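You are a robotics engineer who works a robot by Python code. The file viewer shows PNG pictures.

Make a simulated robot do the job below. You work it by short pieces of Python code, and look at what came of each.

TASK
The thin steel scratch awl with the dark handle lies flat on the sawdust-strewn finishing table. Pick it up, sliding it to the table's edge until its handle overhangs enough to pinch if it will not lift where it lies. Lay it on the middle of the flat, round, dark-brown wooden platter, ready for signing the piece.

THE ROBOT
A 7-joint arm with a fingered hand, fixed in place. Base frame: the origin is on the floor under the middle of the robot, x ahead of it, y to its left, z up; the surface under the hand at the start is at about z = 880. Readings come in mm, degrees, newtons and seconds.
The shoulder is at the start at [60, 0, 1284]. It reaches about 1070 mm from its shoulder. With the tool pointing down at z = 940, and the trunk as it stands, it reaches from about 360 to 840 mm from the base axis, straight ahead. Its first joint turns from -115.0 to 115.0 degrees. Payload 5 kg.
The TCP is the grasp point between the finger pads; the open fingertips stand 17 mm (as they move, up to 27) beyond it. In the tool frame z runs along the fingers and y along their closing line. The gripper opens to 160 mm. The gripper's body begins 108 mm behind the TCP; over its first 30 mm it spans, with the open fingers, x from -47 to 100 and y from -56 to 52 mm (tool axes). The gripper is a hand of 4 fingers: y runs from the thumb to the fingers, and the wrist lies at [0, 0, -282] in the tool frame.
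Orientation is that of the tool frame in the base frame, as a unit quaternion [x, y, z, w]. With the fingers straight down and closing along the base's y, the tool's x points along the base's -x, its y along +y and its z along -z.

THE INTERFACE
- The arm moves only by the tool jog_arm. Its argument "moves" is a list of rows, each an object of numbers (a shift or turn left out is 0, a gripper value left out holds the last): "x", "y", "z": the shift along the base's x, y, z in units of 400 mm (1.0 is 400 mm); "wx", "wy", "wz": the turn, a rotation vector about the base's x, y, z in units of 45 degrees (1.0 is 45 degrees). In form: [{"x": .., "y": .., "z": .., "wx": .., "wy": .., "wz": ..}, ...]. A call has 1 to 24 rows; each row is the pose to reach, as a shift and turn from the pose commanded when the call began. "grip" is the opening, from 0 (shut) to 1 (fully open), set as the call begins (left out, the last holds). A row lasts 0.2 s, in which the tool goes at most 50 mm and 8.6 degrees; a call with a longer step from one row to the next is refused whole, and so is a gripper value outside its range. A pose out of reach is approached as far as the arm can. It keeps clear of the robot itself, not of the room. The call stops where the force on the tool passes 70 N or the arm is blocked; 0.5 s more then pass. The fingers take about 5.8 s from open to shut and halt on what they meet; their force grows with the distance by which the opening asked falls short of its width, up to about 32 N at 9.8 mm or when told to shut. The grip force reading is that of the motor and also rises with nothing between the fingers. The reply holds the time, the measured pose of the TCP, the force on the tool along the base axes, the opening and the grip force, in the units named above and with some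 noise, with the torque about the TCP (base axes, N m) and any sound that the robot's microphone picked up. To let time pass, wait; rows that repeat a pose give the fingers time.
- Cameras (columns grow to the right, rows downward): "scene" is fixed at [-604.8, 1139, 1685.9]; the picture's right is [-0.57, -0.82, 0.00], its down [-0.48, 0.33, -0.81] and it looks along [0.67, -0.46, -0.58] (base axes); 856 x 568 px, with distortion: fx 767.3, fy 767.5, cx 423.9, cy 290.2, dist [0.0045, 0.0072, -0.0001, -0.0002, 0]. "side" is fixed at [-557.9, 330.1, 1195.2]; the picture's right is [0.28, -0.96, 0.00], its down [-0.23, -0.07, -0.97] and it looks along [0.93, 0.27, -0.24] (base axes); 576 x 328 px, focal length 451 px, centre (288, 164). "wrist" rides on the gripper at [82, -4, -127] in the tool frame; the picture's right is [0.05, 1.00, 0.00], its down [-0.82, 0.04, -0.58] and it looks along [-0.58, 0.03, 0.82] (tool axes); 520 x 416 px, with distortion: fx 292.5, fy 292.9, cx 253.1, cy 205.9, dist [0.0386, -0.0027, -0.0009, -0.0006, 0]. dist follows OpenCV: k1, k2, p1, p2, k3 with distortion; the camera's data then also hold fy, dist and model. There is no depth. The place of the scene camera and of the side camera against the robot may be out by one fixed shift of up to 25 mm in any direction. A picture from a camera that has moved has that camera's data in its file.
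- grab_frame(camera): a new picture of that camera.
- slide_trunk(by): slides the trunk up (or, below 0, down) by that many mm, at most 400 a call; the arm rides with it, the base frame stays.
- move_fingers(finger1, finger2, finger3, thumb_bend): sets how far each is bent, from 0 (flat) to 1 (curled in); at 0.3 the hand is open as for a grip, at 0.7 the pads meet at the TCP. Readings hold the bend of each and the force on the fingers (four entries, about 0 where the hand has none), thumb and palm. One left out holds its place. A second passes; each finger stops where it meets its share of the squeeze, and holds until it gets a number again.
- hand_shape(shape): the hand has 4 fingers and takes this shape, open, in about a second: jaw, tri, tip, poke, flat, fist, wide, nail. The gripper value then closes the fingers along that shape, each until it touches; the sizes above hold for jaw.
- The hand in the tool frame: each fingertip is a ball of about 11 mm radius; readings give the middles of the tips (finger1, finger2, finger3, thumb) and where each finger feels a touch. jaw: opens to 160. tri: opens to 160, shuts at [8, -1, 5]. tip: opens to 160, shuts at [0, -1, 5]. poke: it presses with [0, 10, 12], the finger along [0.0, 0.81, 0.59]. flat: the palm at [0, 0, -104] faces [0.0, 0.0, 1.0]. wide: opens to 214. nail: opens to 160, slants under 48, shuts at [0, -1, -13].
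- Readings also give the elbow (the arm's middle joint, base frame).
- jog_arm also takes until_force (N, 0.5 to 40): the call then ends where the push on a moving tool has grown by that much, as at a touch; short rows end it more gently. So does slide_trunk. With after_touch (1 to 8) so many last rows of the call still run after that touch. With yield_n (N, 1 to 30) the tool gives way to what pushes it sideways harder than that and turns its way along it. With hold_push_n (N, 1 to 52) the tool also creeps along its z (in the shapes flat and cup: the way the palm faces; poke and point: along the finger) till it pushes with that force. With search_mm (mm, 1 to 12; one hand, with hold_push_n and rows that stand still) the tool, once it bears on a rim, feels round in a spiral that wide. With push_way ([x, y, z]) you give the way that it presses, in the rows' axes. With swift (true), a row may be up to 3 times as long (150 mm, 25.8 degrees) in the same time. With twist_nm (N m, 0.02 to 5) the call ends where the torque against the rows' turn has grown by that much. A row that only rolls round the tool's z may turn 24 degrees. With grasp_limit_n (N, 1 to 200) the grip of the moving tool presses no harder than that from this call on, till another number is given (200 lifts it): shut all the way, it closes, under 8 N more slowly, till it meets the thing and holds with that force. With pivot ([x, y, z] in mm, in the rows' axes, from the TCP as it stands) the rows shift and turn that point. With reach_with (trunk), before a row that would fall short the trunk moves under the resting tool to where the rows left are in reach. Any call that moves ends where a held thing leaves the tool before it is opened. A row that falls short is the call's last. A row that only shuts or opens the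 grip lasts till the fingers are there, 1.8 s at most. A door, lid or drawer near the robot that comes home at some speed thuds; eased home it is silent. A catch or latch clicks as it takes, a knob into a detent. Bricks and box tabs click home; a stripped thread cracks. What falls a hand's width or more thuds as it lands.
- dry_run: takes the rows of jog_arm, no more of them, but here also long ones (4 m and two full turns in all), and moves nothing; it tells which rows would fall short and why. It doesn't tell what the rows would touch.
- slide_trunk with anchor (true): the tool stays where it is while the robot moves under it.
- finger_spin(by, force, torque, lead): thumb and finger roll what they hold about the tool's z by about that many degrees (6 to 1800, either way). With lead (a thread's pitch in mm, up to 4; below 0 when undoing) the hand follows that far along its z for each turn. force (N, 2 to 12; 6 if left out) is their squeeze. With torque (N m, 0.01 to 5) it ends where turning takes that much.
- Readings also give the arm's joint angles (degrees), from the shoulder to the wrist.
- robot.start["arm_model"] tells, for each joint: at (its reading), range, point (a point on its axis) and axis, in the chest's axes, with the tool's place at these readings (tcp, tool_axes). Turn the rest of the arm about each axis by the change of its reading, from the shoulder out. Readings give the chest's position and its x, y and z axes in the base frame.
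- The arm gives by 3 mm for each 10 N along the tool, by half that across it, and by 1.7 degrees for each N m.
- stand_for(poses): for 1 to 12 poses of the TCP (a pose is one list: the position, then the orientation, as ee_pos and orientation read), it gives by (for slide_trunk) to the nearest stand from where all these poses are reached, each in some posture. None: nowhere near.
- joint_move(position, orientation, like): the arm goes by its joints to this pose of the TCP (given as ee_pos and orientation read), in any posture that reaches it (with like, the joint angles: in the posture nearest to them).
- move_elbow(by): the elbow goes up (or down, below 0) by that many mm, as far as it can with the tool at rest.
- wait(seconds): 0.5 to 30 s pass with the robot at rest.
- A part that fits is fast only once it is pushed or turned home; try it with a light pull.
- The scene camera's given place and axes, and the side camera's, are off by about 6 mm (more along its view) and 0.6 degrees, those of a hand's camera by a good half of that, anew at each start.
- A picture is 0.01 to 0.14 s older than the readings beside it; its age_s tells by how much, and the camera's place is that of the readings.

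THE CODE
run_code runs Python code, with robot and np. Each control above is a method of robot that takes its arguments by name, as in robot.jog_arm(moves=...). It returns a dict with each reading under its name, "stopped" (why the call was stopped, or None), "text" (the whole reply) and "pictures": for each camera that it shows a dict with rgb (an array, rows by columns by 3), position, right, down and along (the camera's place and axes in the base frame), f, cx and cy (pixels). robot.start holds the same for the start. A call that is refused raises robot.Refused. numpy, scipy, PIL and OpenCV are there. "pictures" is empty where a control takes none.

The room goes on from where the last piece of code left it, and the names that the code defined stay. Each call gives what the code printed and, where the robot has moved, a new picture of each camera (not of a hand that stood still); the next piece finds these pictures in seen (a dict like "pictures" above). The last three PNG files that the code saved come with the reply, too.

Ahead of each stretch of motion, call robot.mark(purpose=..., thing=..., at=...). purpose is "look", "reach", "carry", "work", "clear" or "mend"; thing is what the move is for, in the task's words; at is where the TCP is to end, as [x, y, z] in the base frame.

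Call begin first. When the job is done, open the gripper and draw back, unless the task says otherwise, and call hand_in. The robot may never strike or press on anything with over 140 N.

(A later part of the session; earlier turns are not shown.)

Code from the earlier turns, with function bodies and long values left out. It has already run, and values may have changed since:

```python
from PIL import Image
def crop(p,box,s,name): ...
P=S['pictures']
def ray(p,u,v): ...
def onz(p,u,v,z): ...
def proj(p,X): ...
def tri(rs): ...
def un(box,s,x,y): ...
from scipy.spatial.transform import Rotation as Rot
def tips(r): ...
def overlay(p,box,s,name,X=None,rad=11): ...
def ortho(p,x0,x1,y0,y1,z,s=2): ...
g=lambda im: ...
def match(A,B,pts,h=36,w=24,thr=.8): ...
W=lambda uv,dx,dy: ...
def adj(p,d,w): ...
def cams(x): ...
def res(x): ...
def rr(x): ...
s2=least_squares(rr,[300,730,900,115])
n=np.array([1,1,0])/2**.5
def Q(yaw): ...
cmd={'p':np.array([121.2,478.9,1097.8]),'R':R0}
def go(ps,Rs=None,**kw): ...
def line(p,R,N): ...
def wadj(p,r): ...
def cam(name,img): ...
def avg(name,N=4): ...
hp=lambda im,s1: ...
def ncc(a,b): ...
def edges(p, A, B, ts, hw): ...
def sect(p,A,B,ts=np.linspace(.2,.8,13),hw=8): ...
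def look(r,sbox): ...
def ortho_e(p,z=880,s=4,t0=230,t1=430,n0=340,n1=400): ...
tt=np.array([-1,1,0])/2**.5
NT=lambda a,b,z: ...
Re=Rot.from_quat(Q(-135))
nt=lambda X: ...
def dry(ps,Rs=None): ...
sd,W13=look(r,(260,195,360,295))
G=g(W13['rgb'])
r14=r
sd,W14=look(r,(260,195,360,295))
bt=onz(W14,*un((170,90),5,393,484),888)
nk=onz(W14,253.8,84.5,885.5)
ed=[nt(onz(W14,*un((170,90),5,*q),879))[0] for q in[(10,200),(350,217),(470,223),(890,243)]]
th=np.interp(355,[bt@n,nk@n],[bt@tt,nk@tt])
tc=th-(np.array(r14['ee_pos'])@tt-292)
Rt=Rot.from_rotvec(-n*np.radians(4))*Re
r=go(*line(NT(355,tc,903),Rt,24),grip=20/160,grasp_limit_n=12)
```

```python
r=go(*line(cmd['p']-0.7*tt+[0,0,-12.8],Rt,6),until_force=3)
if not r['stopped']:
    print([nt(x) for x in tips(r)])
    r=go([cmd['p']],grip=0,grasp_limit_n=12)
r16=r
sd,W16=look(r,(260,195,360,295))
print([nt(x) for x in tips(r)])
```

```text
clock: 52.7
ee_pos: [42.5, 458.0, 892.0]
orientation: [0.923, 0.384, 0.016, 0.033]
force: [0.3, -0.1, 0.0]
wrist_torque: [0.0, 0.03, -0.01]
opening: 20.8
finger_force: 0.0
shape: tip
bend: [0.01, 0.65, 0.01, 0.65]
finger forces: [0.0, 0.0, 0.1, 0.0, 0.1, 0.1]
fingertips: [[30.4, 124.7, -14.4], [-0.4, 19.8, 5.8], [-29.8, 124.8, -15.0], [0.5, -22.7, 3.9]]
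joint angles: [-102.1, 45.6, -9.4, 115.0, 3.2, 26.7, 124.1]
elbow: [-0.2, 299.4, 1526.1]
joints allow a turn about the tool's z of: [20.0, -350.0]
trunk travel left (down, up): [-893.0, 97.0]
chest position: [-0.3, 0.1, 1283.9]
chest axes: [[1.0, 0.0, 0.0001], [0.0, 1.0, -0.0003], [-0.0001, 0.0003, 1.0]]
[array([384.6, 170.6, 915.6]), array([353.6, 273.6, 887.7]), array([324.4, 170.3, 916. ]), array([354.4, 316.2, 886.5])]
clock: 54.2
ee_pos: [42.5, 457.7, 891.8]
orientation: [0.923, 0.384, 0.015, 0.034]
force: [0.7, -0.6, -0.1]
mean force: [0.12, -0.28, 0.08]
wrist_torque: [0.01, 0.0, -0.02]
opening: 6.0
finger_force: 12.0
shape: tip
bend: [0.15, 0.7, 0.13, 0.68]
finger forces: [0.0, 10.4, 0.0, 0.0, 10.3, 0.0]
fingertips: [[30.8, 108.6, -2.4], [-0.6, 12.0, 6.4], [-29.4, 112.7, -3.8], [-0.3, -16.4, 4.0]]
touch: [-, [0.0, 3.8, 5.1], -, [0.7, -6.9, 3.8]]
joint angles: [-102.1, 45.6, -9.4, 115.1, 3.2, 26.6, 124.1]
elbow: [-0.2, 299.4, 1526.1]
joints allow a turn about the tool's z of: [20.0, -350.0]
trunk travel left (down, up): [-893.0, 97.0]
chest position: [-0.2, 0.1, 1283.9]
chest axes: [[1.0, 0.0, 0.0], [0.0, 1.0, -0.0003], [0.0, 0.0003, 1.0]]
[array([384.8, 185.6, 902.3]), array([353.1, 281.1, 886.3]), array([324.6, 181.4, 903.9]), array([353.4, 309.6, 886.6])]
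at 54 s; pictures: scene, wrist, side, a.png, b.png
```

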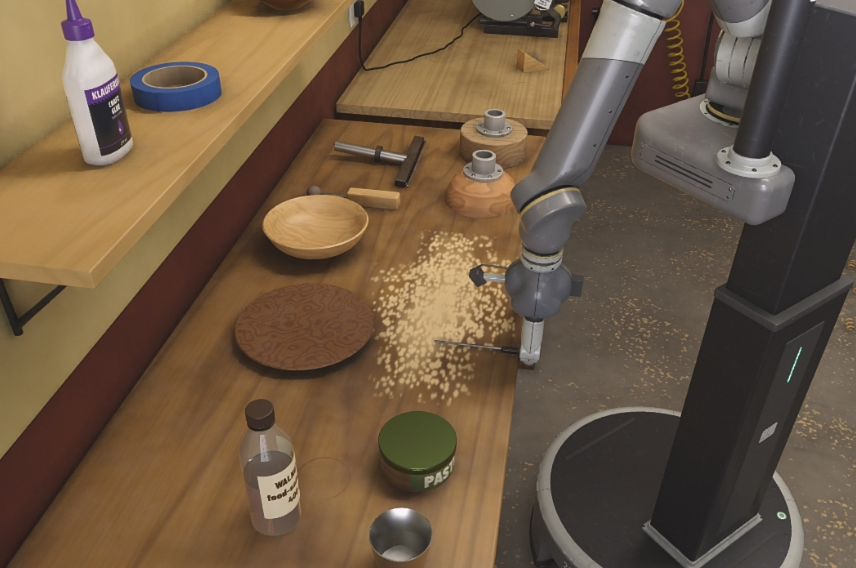

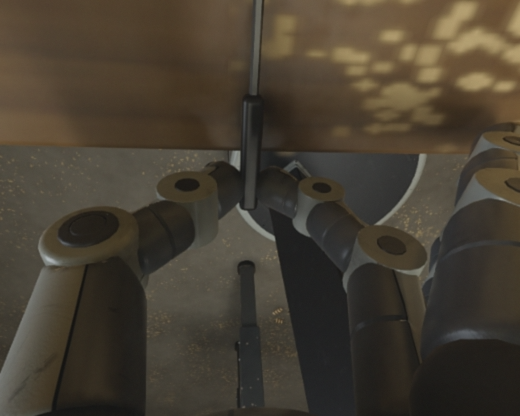

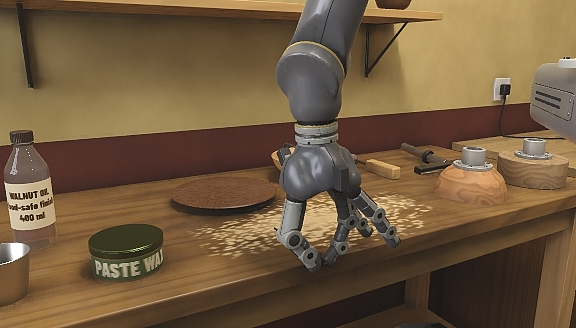

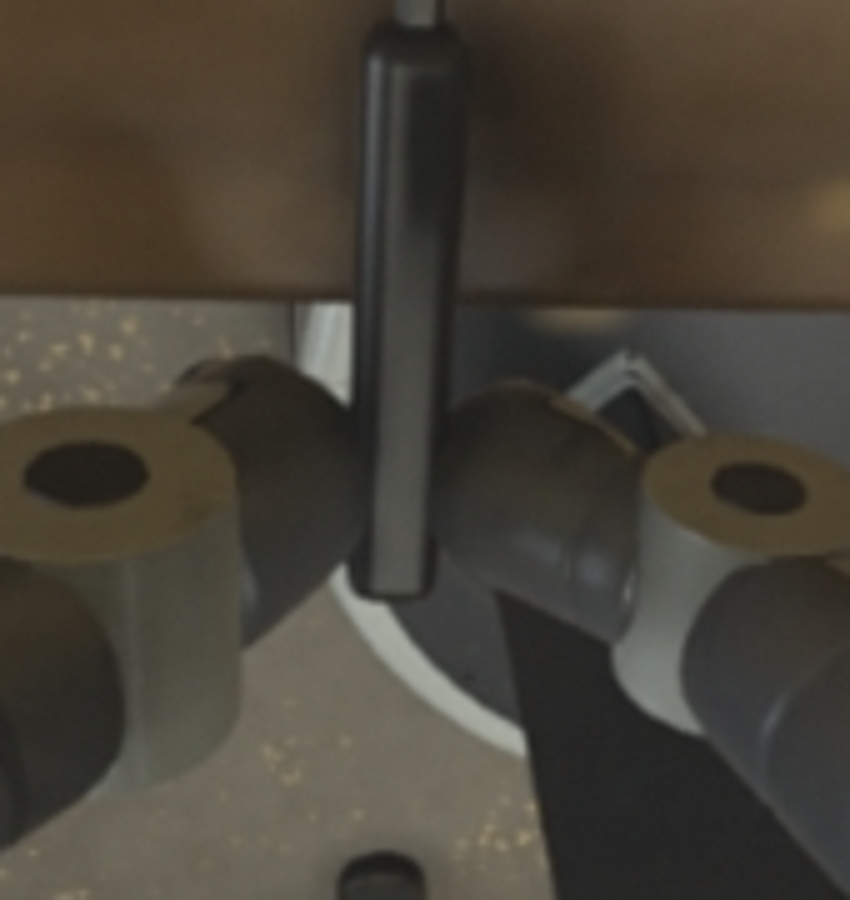

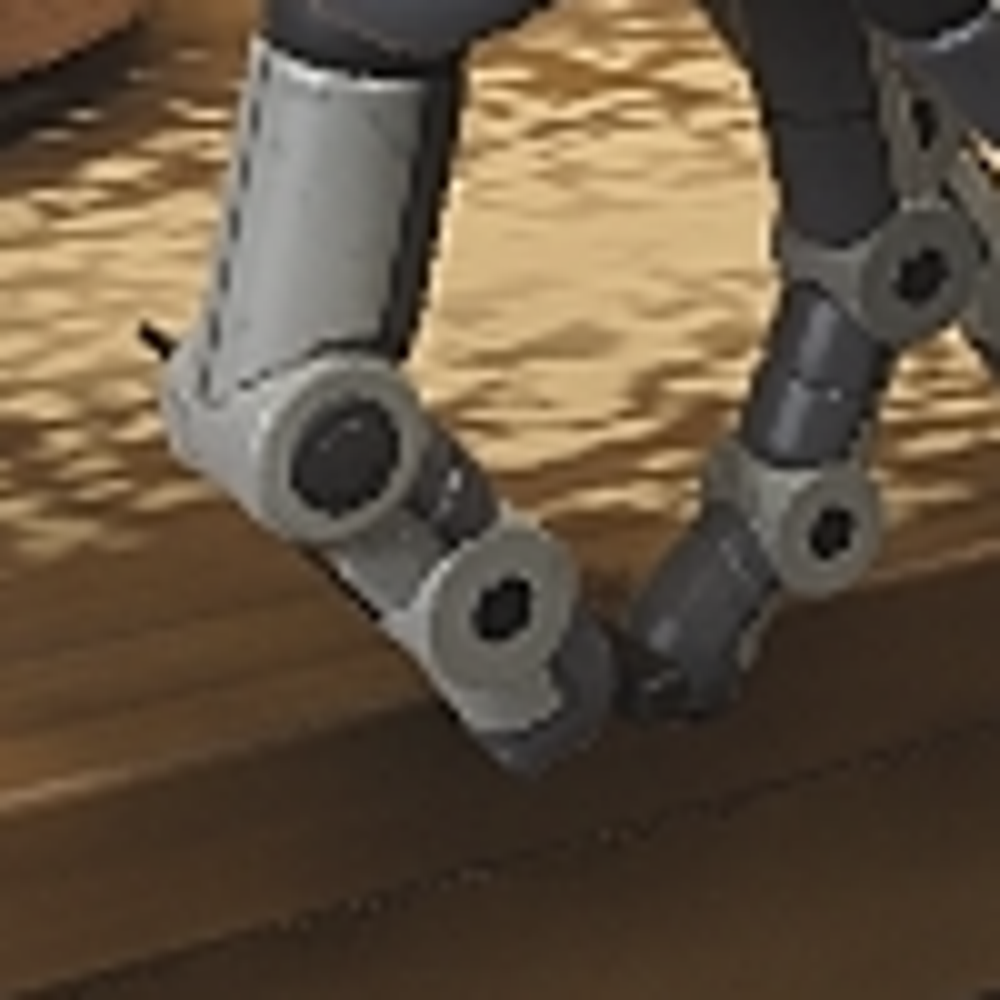

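```python
robot.mark(purpose='carry',thing='scratch awl',at=[245,675,918])
cmd['p']=NT(354,293.5,891.3)
r=go([NT(*q) for q in[(354,293.5,893),(354,293.5,897),(354.3,293.5,902),(356,293.5,907),(362,293.8,911.5),(372,294,915),(384,294.5,918),(394,295,920),(399,295,921)]]);r17=r
sd,W17=look(r,(240,175,340,275))
overlay(cam('scene',avg('scene')),(400,310,540,375),7,'c.png')
```

```text
clock: 56.4
ee_pos: [72.4, 492.5, 920.7]
orientation: [0.923, 0.384, 0.015, 0.034]
force: [0.2, -0.6, -0.7]
wrist_torque: [0.02, 0.06, -0.02]
opening: 5.7
finger_force: 12.4
shape: tip
bend: [0.27, 0.69, 0.27, 0.68]
finger forces: [0.0, 10.3, 0.1, 0.0, 10.3, 0.0]
fingertips: [[29.4, 95.3, 4.8], [-0.6, 12.0, 6.4], [-29.8, 94.3, 5.4], [-0.3, -16.4, 4.0]]
touch: [-, [-0.6, 4.7, 6.0], -, [-0.2, -5.8, 4.0]]
joint angles: [-99.0, 44.4, -10.6, 110.0, 0.3, 34.0, 119.4]
elbow: [23.2, 299.0, 1533.8]
joints allow a turn about the tool's z of: [30.0, -340.0]
trunk travel left (down, up): [-893.0, 97.0]
chest position: [-0.2, -0.0, 1283.9]
chest axes: [[1.0, 0.0, 0.0], [0.0, 1.0, -0.0003], [0.0, 0.0003, 1.0]]
at 56 s; pictures: scene, wrist, side, a.png, b.png, c.png
```

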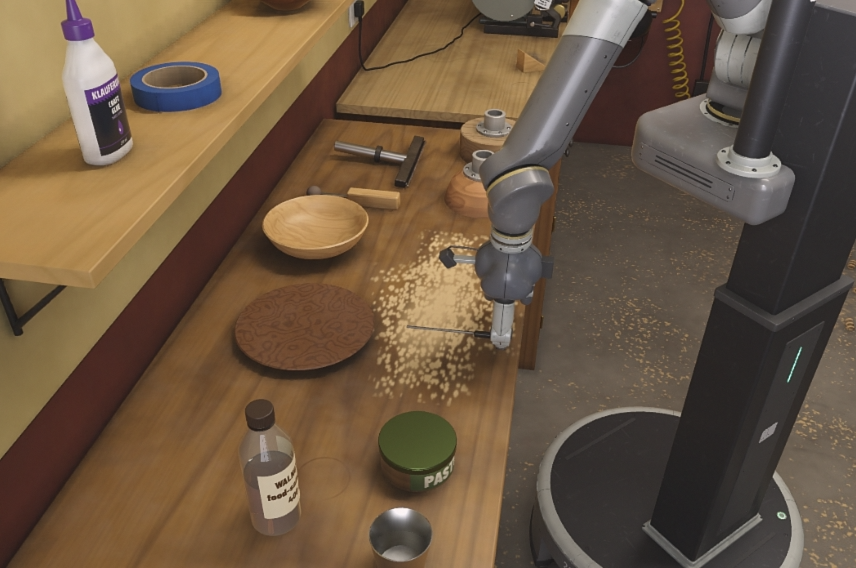

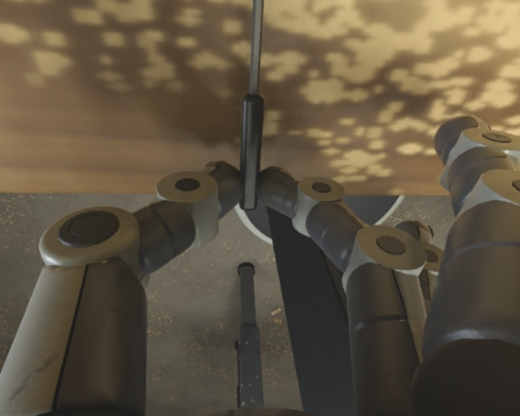

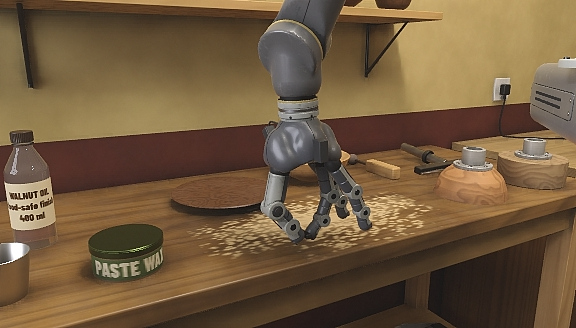

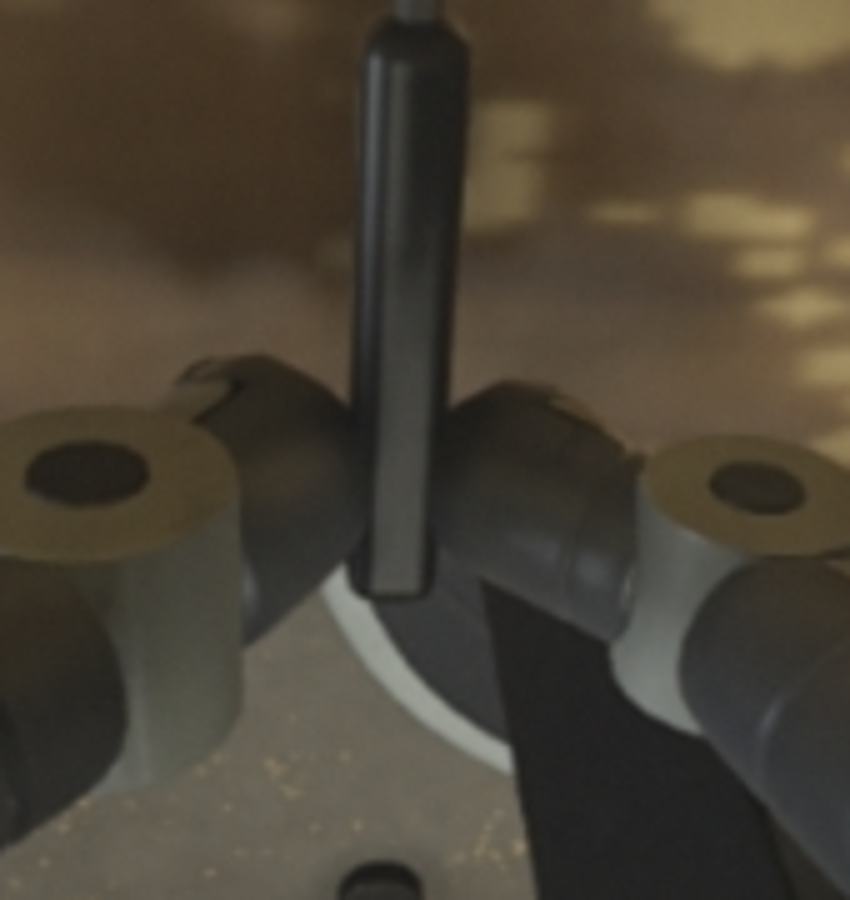

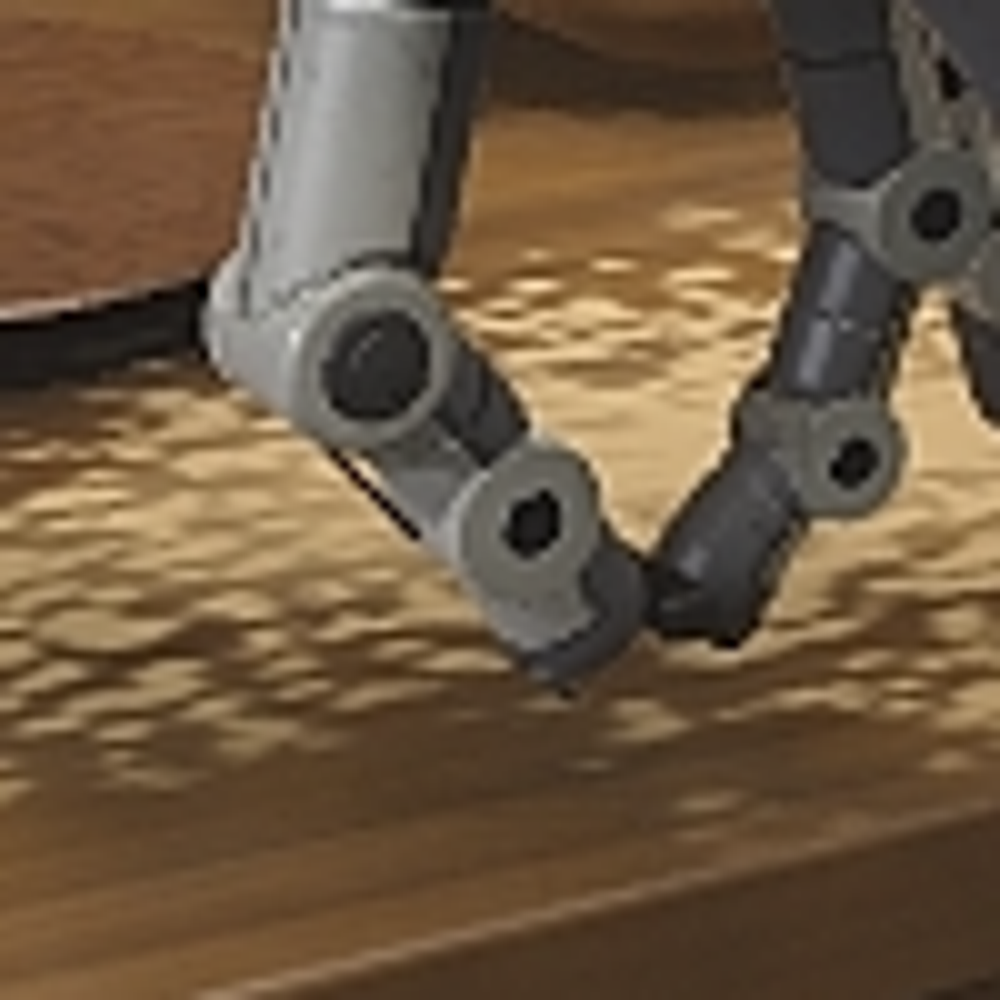

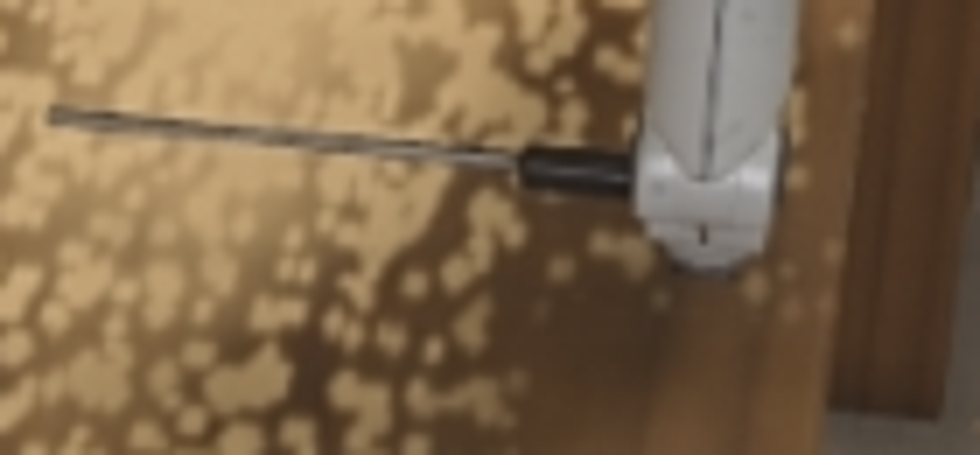

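```python
robot.mark(purpose='carry',thing='scratch awl',at=NT(664,304,919).round().tolist())
ps,Rs=line(NT(664,303.5,934),Rt,15)
for i,p in enumerate(ps): p[2]=np.interp(i+1,[0,2,5,11,15],[921,930,938,938,934])
r=go(ps,Rs);r18=r
sd,W18=look(r,(180,140,300,230))
print([nt(x) for x in tips(r)])
overlay(cam('scene',avg('scene')),(220,260,390,385),6,'c.png',np.array([[294,725,900.]]),rad=3)
```

```text
clock: 59.8
ee_pos: [254.5, 684.2, 933.2]
orientation: [0.923, 0.384, 0.015, 0.034]
force: [0.3, 0.7, -0.2]
wrist_torque: [0.0, 0.0, -0.02]
opening: 5.7
finger_force: 11.4
shape: tip
bend: [0.27, 0.69, 0.27, 0.68]
finger forces: [0.1, 10.4, 0.0, 0.0, 10.4, 0.0]
fingertips: [[29.4, 95.3, 4.8], [-0.6, 12.0, 6.4], [-29.8, 94.3, 5.4], [-0.3, -16.4, 4.0]]
touch: [-, [0.6, 3.5, 4.2], -, [0.3, -6.0, 3.5]]
joint angles: [-80.7, 67.4, -10.8, 56.7, -11.4, 68.8, 98.3]
elbow: [126.9, 367.5, 1398.1]
joints allow a turn about the tool's z of: [100.0, -290.0]
trunk travel left (down, up): [-893.0, 97.0]
chest position: [-0.2, 0.1, 1284.3]
chest axes: [[1.0, 0.0, 0.0], [0.0, 1.0, -0.0003], [0.0, 0.0003, 1.0]]
[array([693.5, 208.5, 935.5]), array([663.2, 291.4, 927.7]), array([634.3, 209.3, 934.8]), array([663.4, 319.9, 928. ])]
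at 60 s; pictures: scene, wrist, side, a.png, b.png, c.png
```

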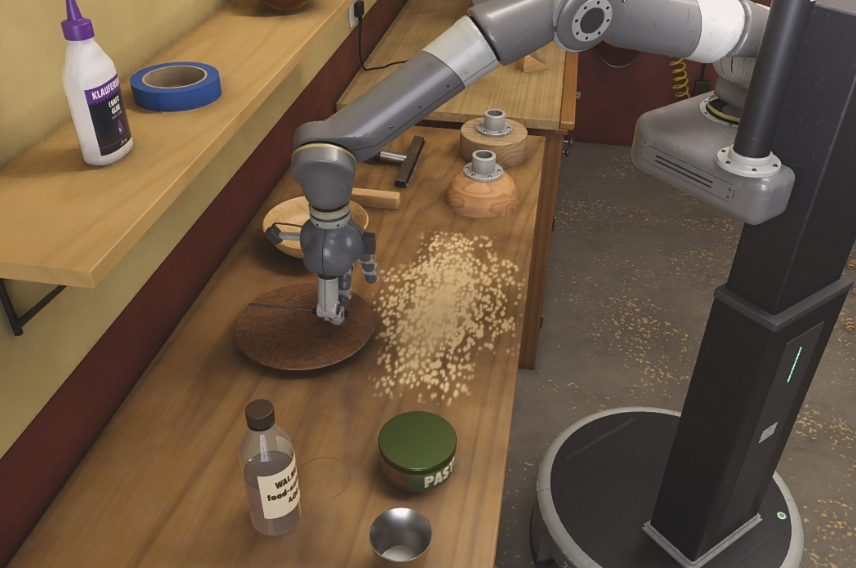

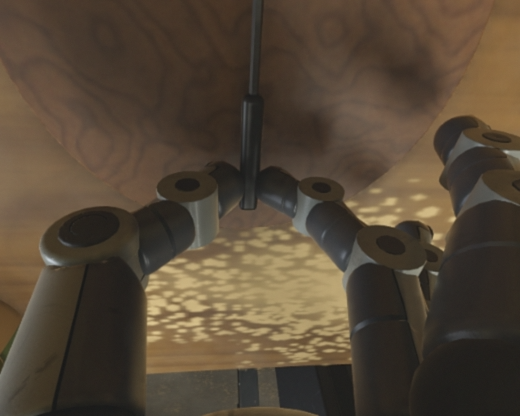

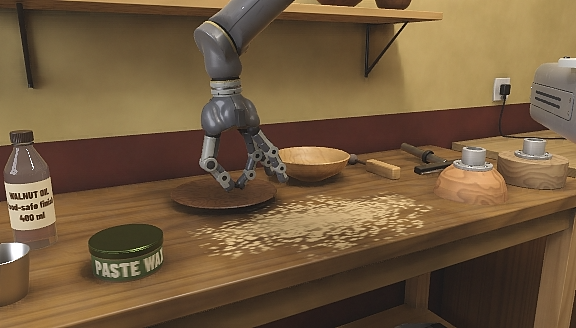

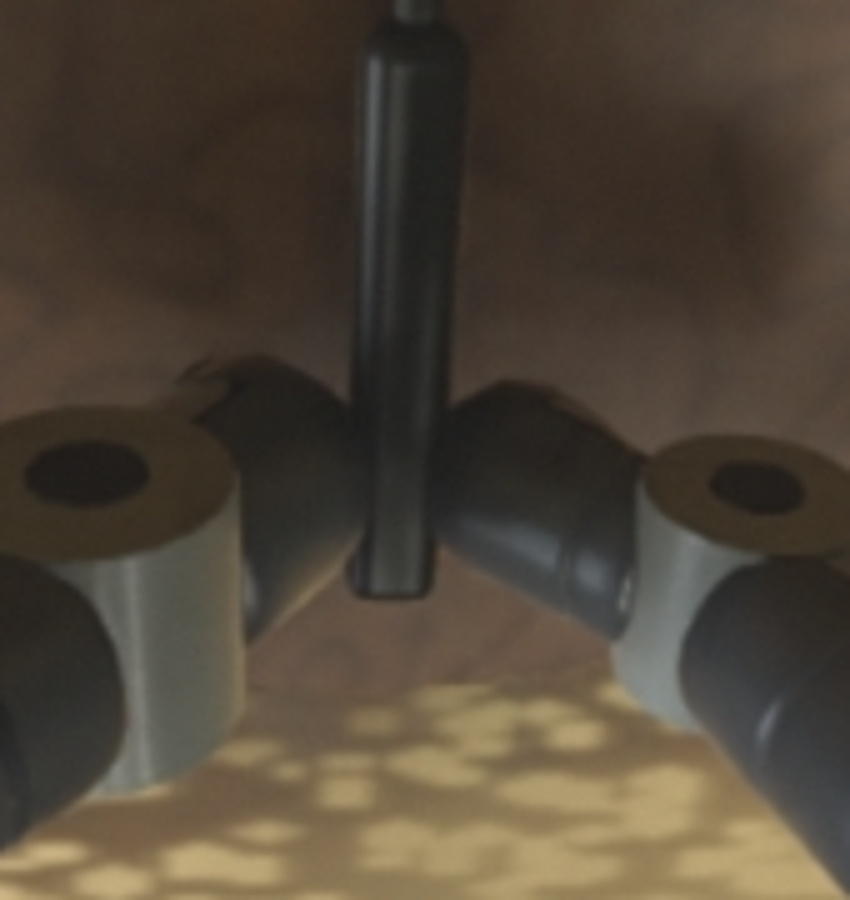

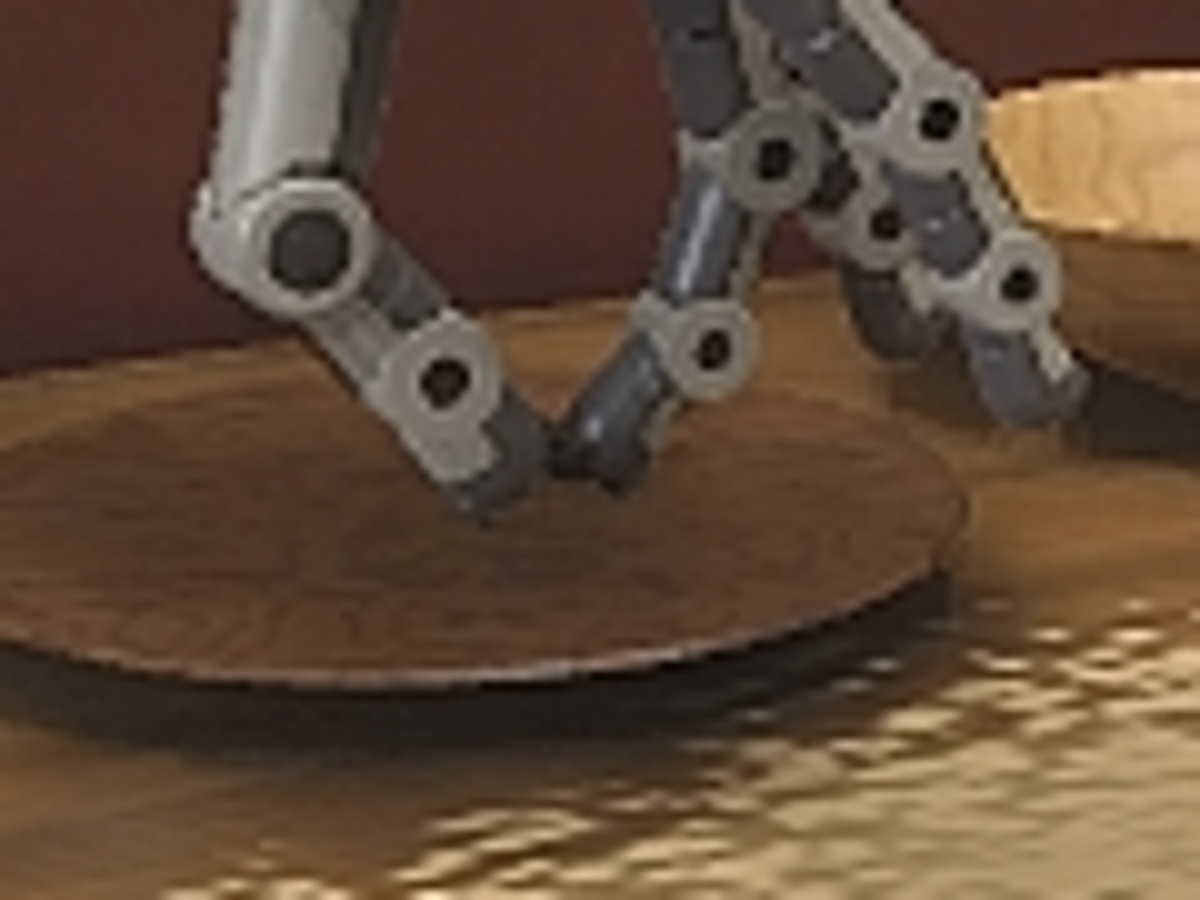

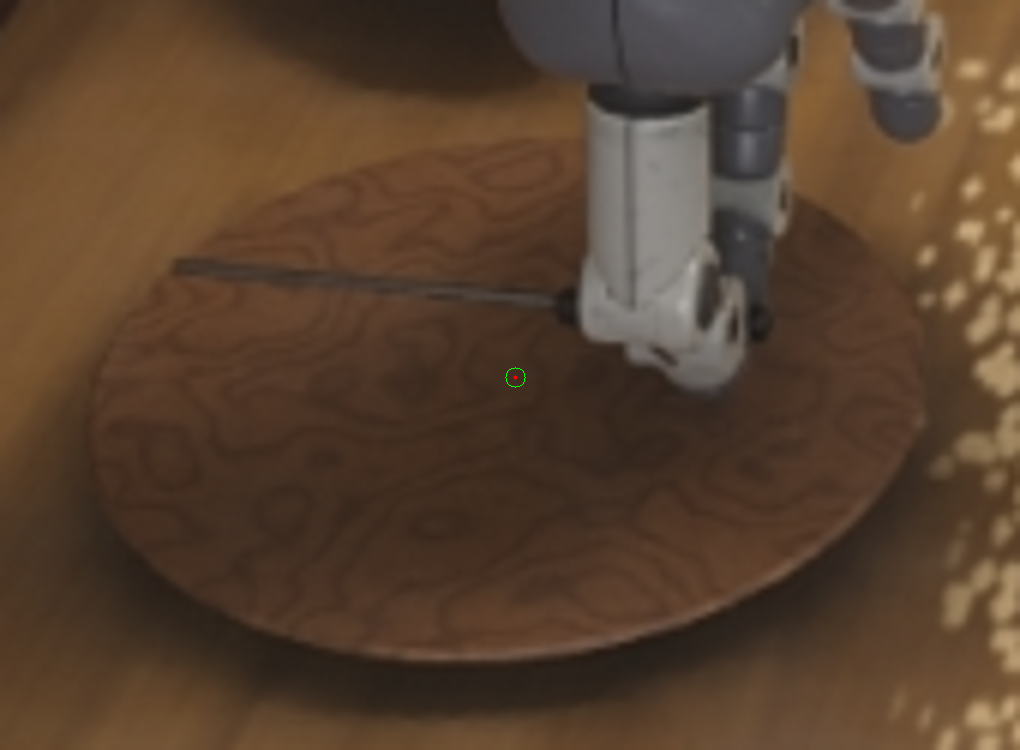

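```python
Rl=Rot.from_rotvec(tt*np.radians(2.3))*Rot.from_rotvec(-n*np.radians(2.5))*Re
zs=[932,929,926,923.5,921.8,920.6,919.8,919.1,918.4,917.7,917,916.3,915.6]
_,Rs=line(cmd['p'],Rl,5);Rs=Rs+[Rl]*(len(zs)-5)
r=go([NT(663,303,z) for z in zs],Rs,until_force=1.5);r19=r
sd,W19=look(r,(165,145,295,230))
print([nt(x) for x in tips(r)])
```

```text
clock: 62.0
ee_pos: [254.8, 685.3, 919.7]
orientation: [0.924, 0.382, -0.009, 0.027]
force: [-0.1, -0.7, 0.6]
wrist_torque: [0.0, -0.01, 0.04]
opening: 5.7
finger_force: 12.3
shape: tip
bend: [0.27, 0.69, 0.27, 0.68]
finger forces: [0.0, 10.9, 0.1, 0.1, 12.2, 0.1]
fingertips: [[29.4, 95.3, 4.8], [-0.6, 12.0, 6.4], [-29.8, 94.3, 5.4], [-0.3, -16.4, 4.0]]
touch: [-, [-0.5, 4.0, 5.6], -, [0.3, -6.9, 6.1]]
joint angles: [-78.7, 69.8, -9.3, 53.8, -10.5, 70.7, 96.0]
elbow: [137.8, 370.9, 1378.8]
joints allow a turn about the tool's z of: [100.0, -280.0]
trunk travel left (down, up): [-894.0, 96.0]
chest position: [-0.2, -0.0, 1284.3]
chest axes: [[1.0, 0.0, 0.0], [0.0, 1.0, -0.0002], [0.0, 0.0002, 1.0]]
stopped in row 8: the force on the tool changed by as much as was asked; the commanded pose now lies on the row's line, as far along as the tool got
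[array([693.9, 208.9, 917.9]), array([663.9, 292.1, 913.8]), array([634.7, 210. , 919.5]), array([664.3, 320.6, 915. ])]
at 62 s; pictures: scene, wrist, side, a.png, b.png
```

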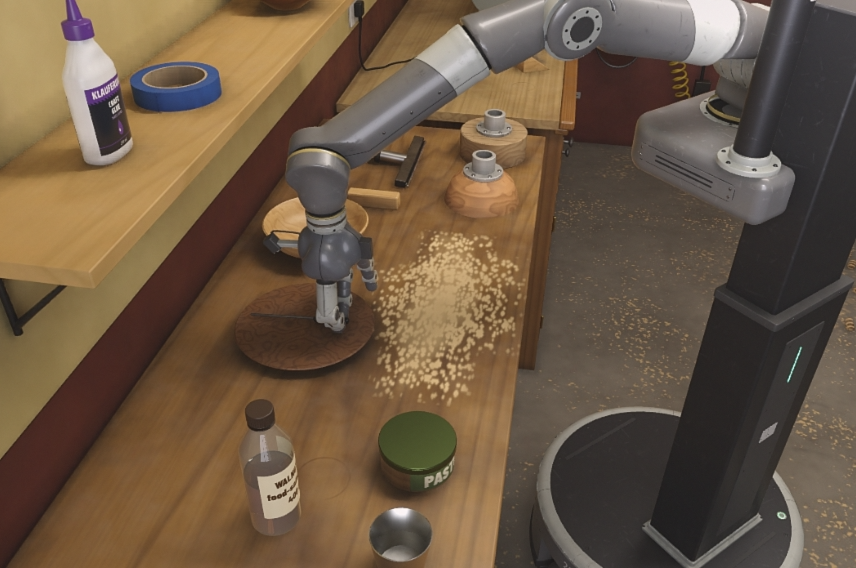

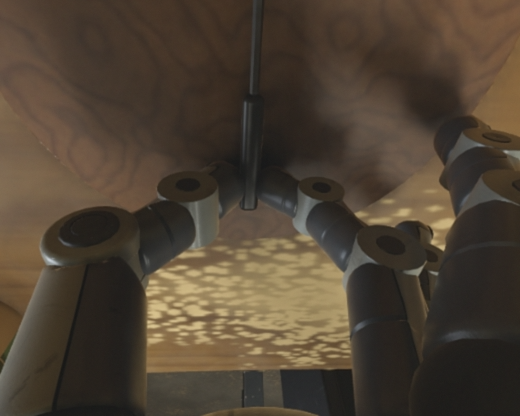

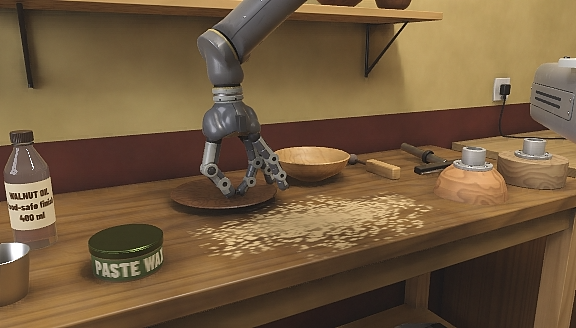

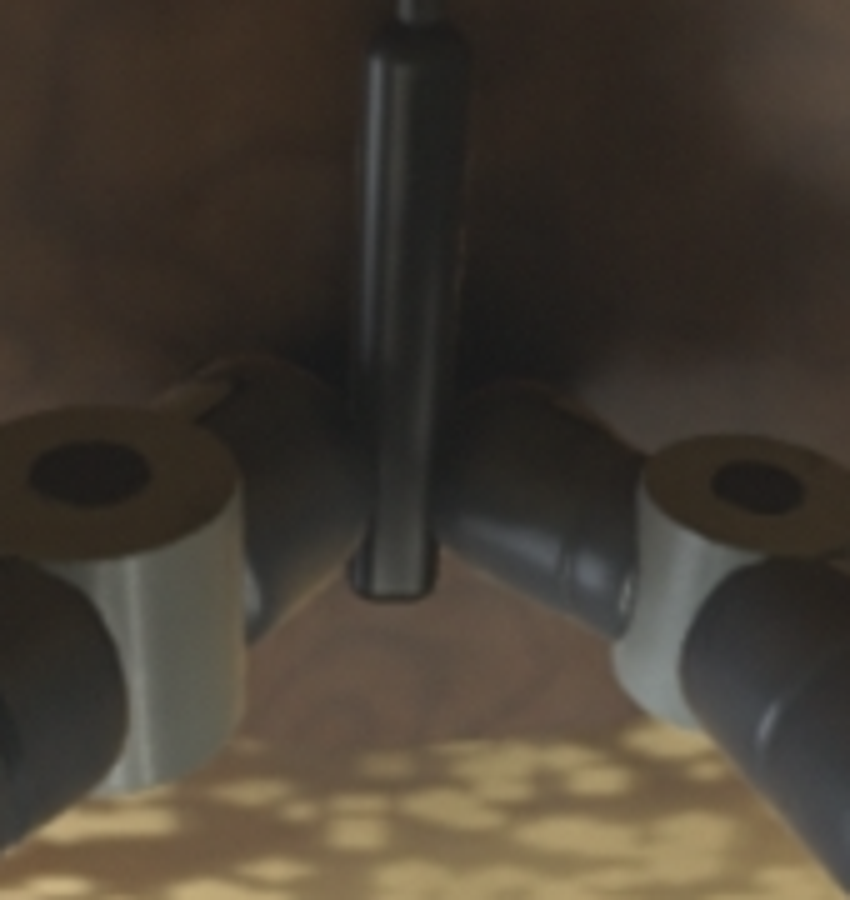

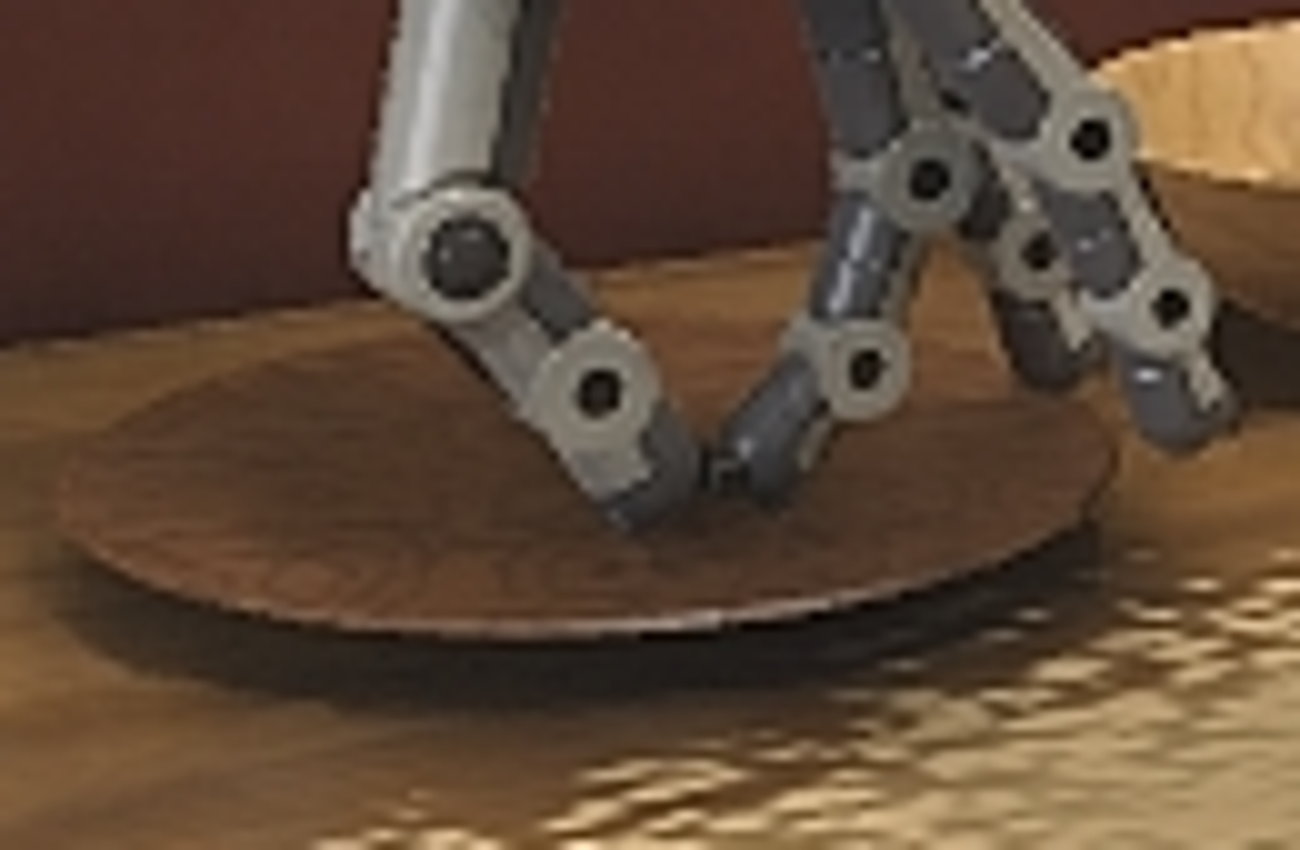

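```python
robot.mark(purpose='clear',thing='scratch awl',at=NT(500,290,1040).round().tolist())
n0,t0,z0=nt(cmd['p'])
way=[(0,0,.4),(0,0,.7),(0,0,.9),(0,0,1.2),(0,0,4),(0,0,11),(-3,0,21),(-12,-1,33),(-28,-3,47),(-50,-5,62),(-76,-7,77),(-103,-10,91),(-128,-12,103),(-148,-13,112),(-160,-14,118),(-165,-14,120)]
r=go([NT(n0+a,t0+b,z0+c) for a,b,c in way],grip=19/160);r20=r
sc=cam('scene',avg('scene'));sd=cam('side',avg('side'))
overlay(sc,(220,260,390,385),6,'a.png',np.array([[294,725,900.]]),rad=3)
overlay(sd,(160,160,295,225),8,'b.png')
Image.fromarray(np.clip(np.abs(sc['rgb'].astype(int)-P['scene']['rgb'].astype(int))*4,0,255).astype(np.uint8)).save('c.png')
```

```text
clock: 66.2
ee_pos: [148.5, 558.4, 1037.7]
orientation: [0.924, 0.382, -0.009, 0.026]
force: [0.3, -0.4, -1.0]
wrist_torque: [-0.01, -0.01, 0.02]
opening: 19.5
finger_force: 0.0
shape: tip
bend: [0.01, 0.65, 0.01, 0.65]
finger forces: [0.0, 0.1, 0.0, 0.0, 0.1, 0.0]
fingertips: [[29.6, 125.2, -15.4], [-0.3, 19.8, 5.8], [-29.9, 125.3, -14.4], [0.0, -22.0, 3.6]]
joint angles: [-89.0, 38.5, -10.2, 96.1, -7.9, 57.5, 105.4]
elbow: [71.4, 271.2, 1563.8]
joints allow a turn about the tool's z of: [80.0, -310.0]
trunk travel left (down, up): [-894.0, 96.0]
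chest position: [-0.3, 0.1, 1284.3]
chest axes: [[1.0, 0.0, 0.0001], [0.0, 1.0, -0.0003], [-0.0001, 0.0003, 1.0]]
at 66 s; pictures: scene, wrist, side, a.png, b.png, c.png
```

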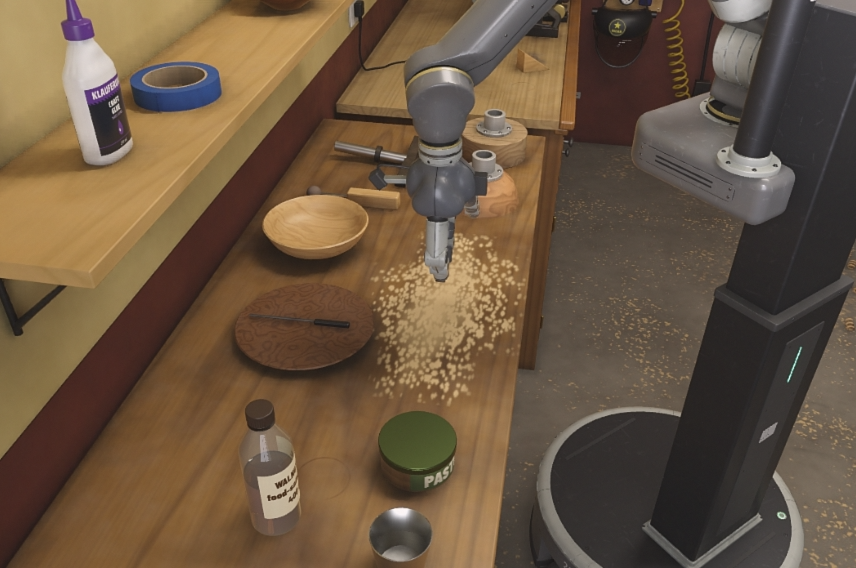

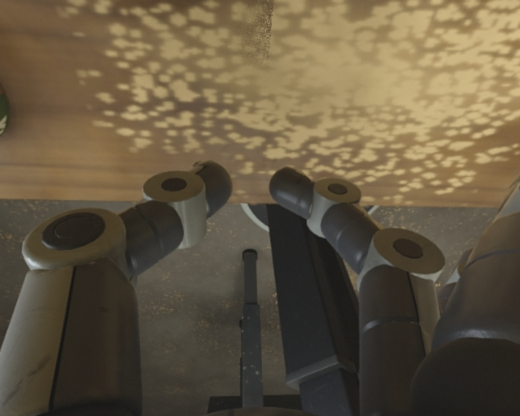

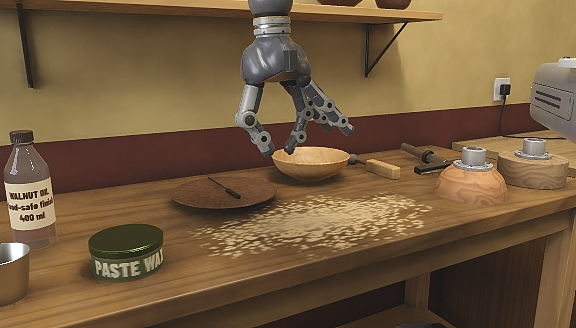

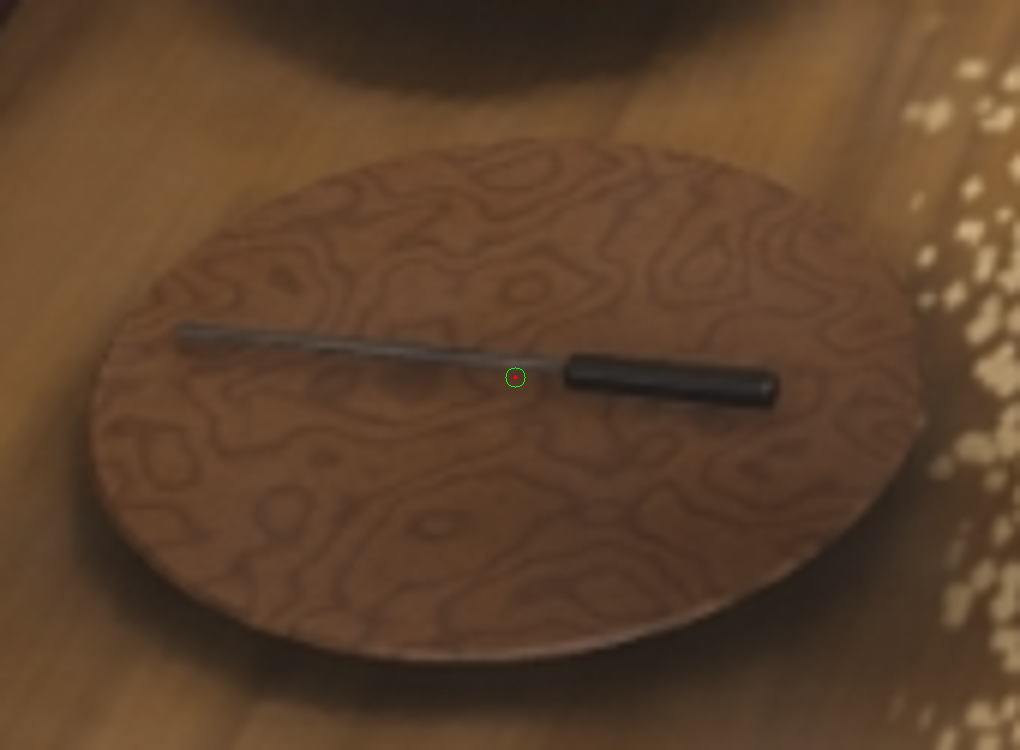

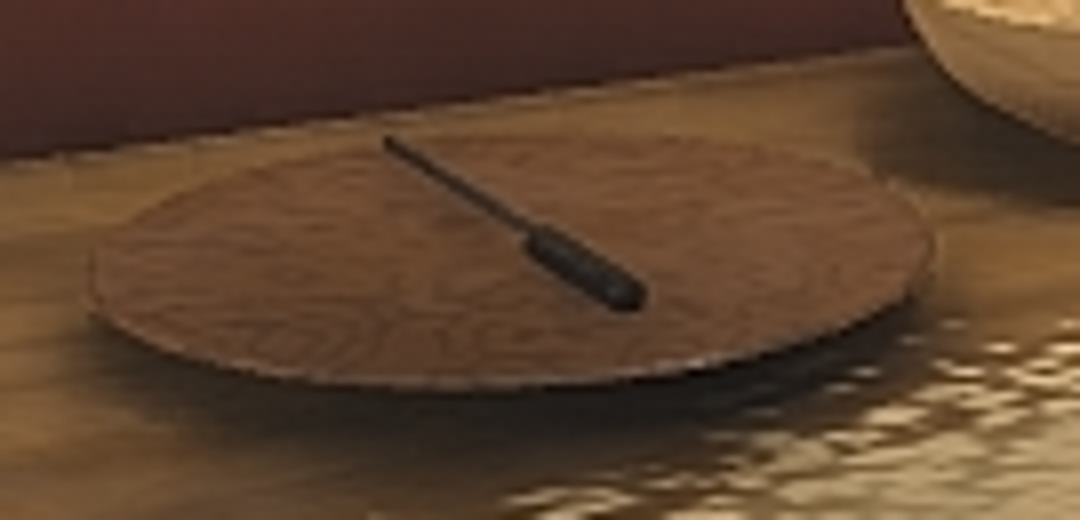

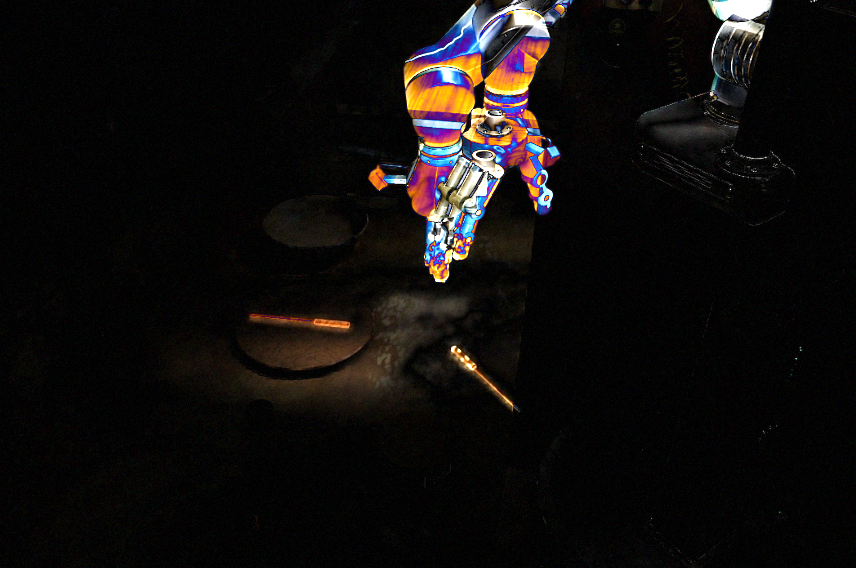

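```python
robot.mark(purpose='clear',thing='scratch awl',at=NT(460,286,1090).round().tolist())
r=go(*line(NT(460,286,1090),Re,14),grip=1,grasp_limit_n=200)
a_=tri([ray(sc,*un((220,260),6,176,332)),ray(sd,*un((160,160),8,386,140))]);b_=tri([ray(sc,*un((220,260),6,775,390)),ray(sd,*un((160,160),8,630,297))])
m=(a_[0]+b_[0])/2;print(a_,b_,m,np.linalg.norm(m[:2]-s2.x[:2]))
```

```text
clock: 69.2
ee_pos: [121.5, 527.1, 1091.4]
orientation: [0.924, 0.381, 0.003, 0.0]
force: [0.5, 0.1, -0.7]
wrist_torque: [0.02, 0.01, -0.02]
opening: 158.8
finger_force: 0.1
shape: tip
bend: [0.01, 0.3, 0.01, 0.29]
finger forces: [0.1, 0.0, 0.0, 0.0, 0.1, 0.0]
fingertips: [[29.6, 125.2, -15.4], [0.8, 89.9, 5.5], [-29.9, 125.3, -14.4], [0.0, -93.1, 3.5]]
joint angles: [-92.1, 27.9, -10.8, 105.2, -8.3, 55.2, 108.7]
elbow: [59.8, 214.9, 1608.8]
joints allow a turn about the tool's z of: [70.0, -310.0]
trunk travel left (down, up): [-894.0, 96.0]
chest position: [-0.3, -0.3, 1284.3]
chest axes: [[1.0, 0.0, 0.0001], [0.0, 1.0, 0.0], [-0.0001, 0.0, 1.0]]
(array([357.5, 795.8, 906.6]), [np.float64(0.4), np.float64(0.4)]) (array([243.2, 672.2, 905.6]), [np.float64(0.0), np.float64(0.0)]) [300.3 734.  906.1] 10.65112725688546
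at 69 s; pictures: scene, wrist, side
```

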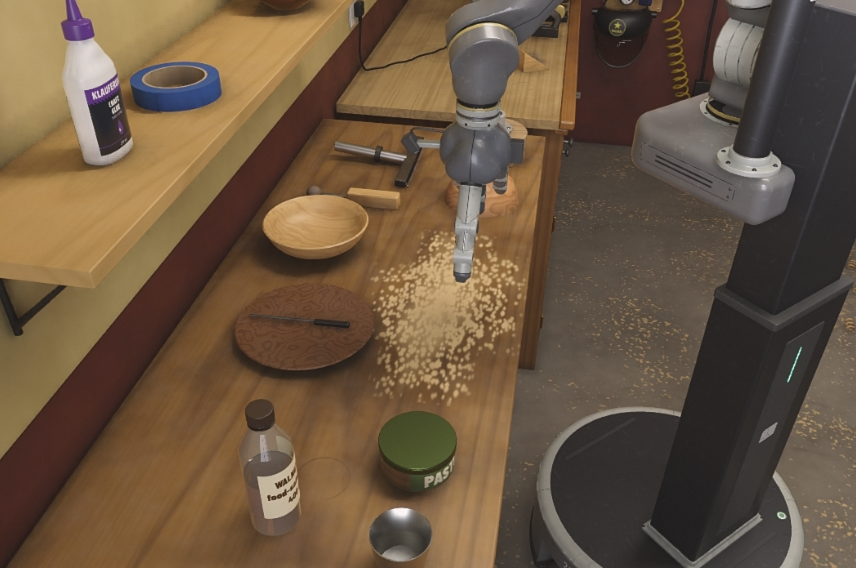

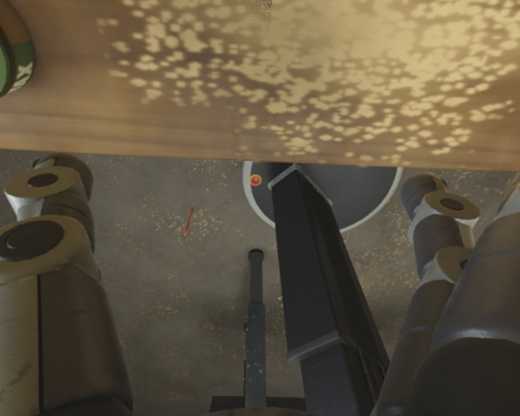

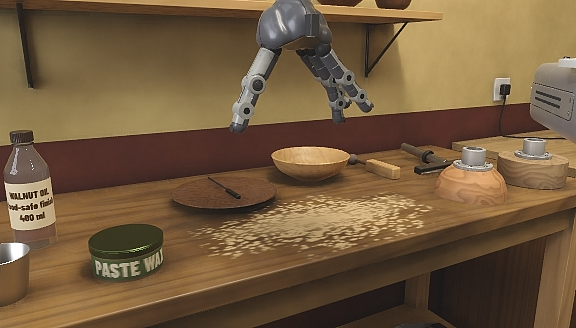

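Request:
hand_in()

```text
Handed in.
```

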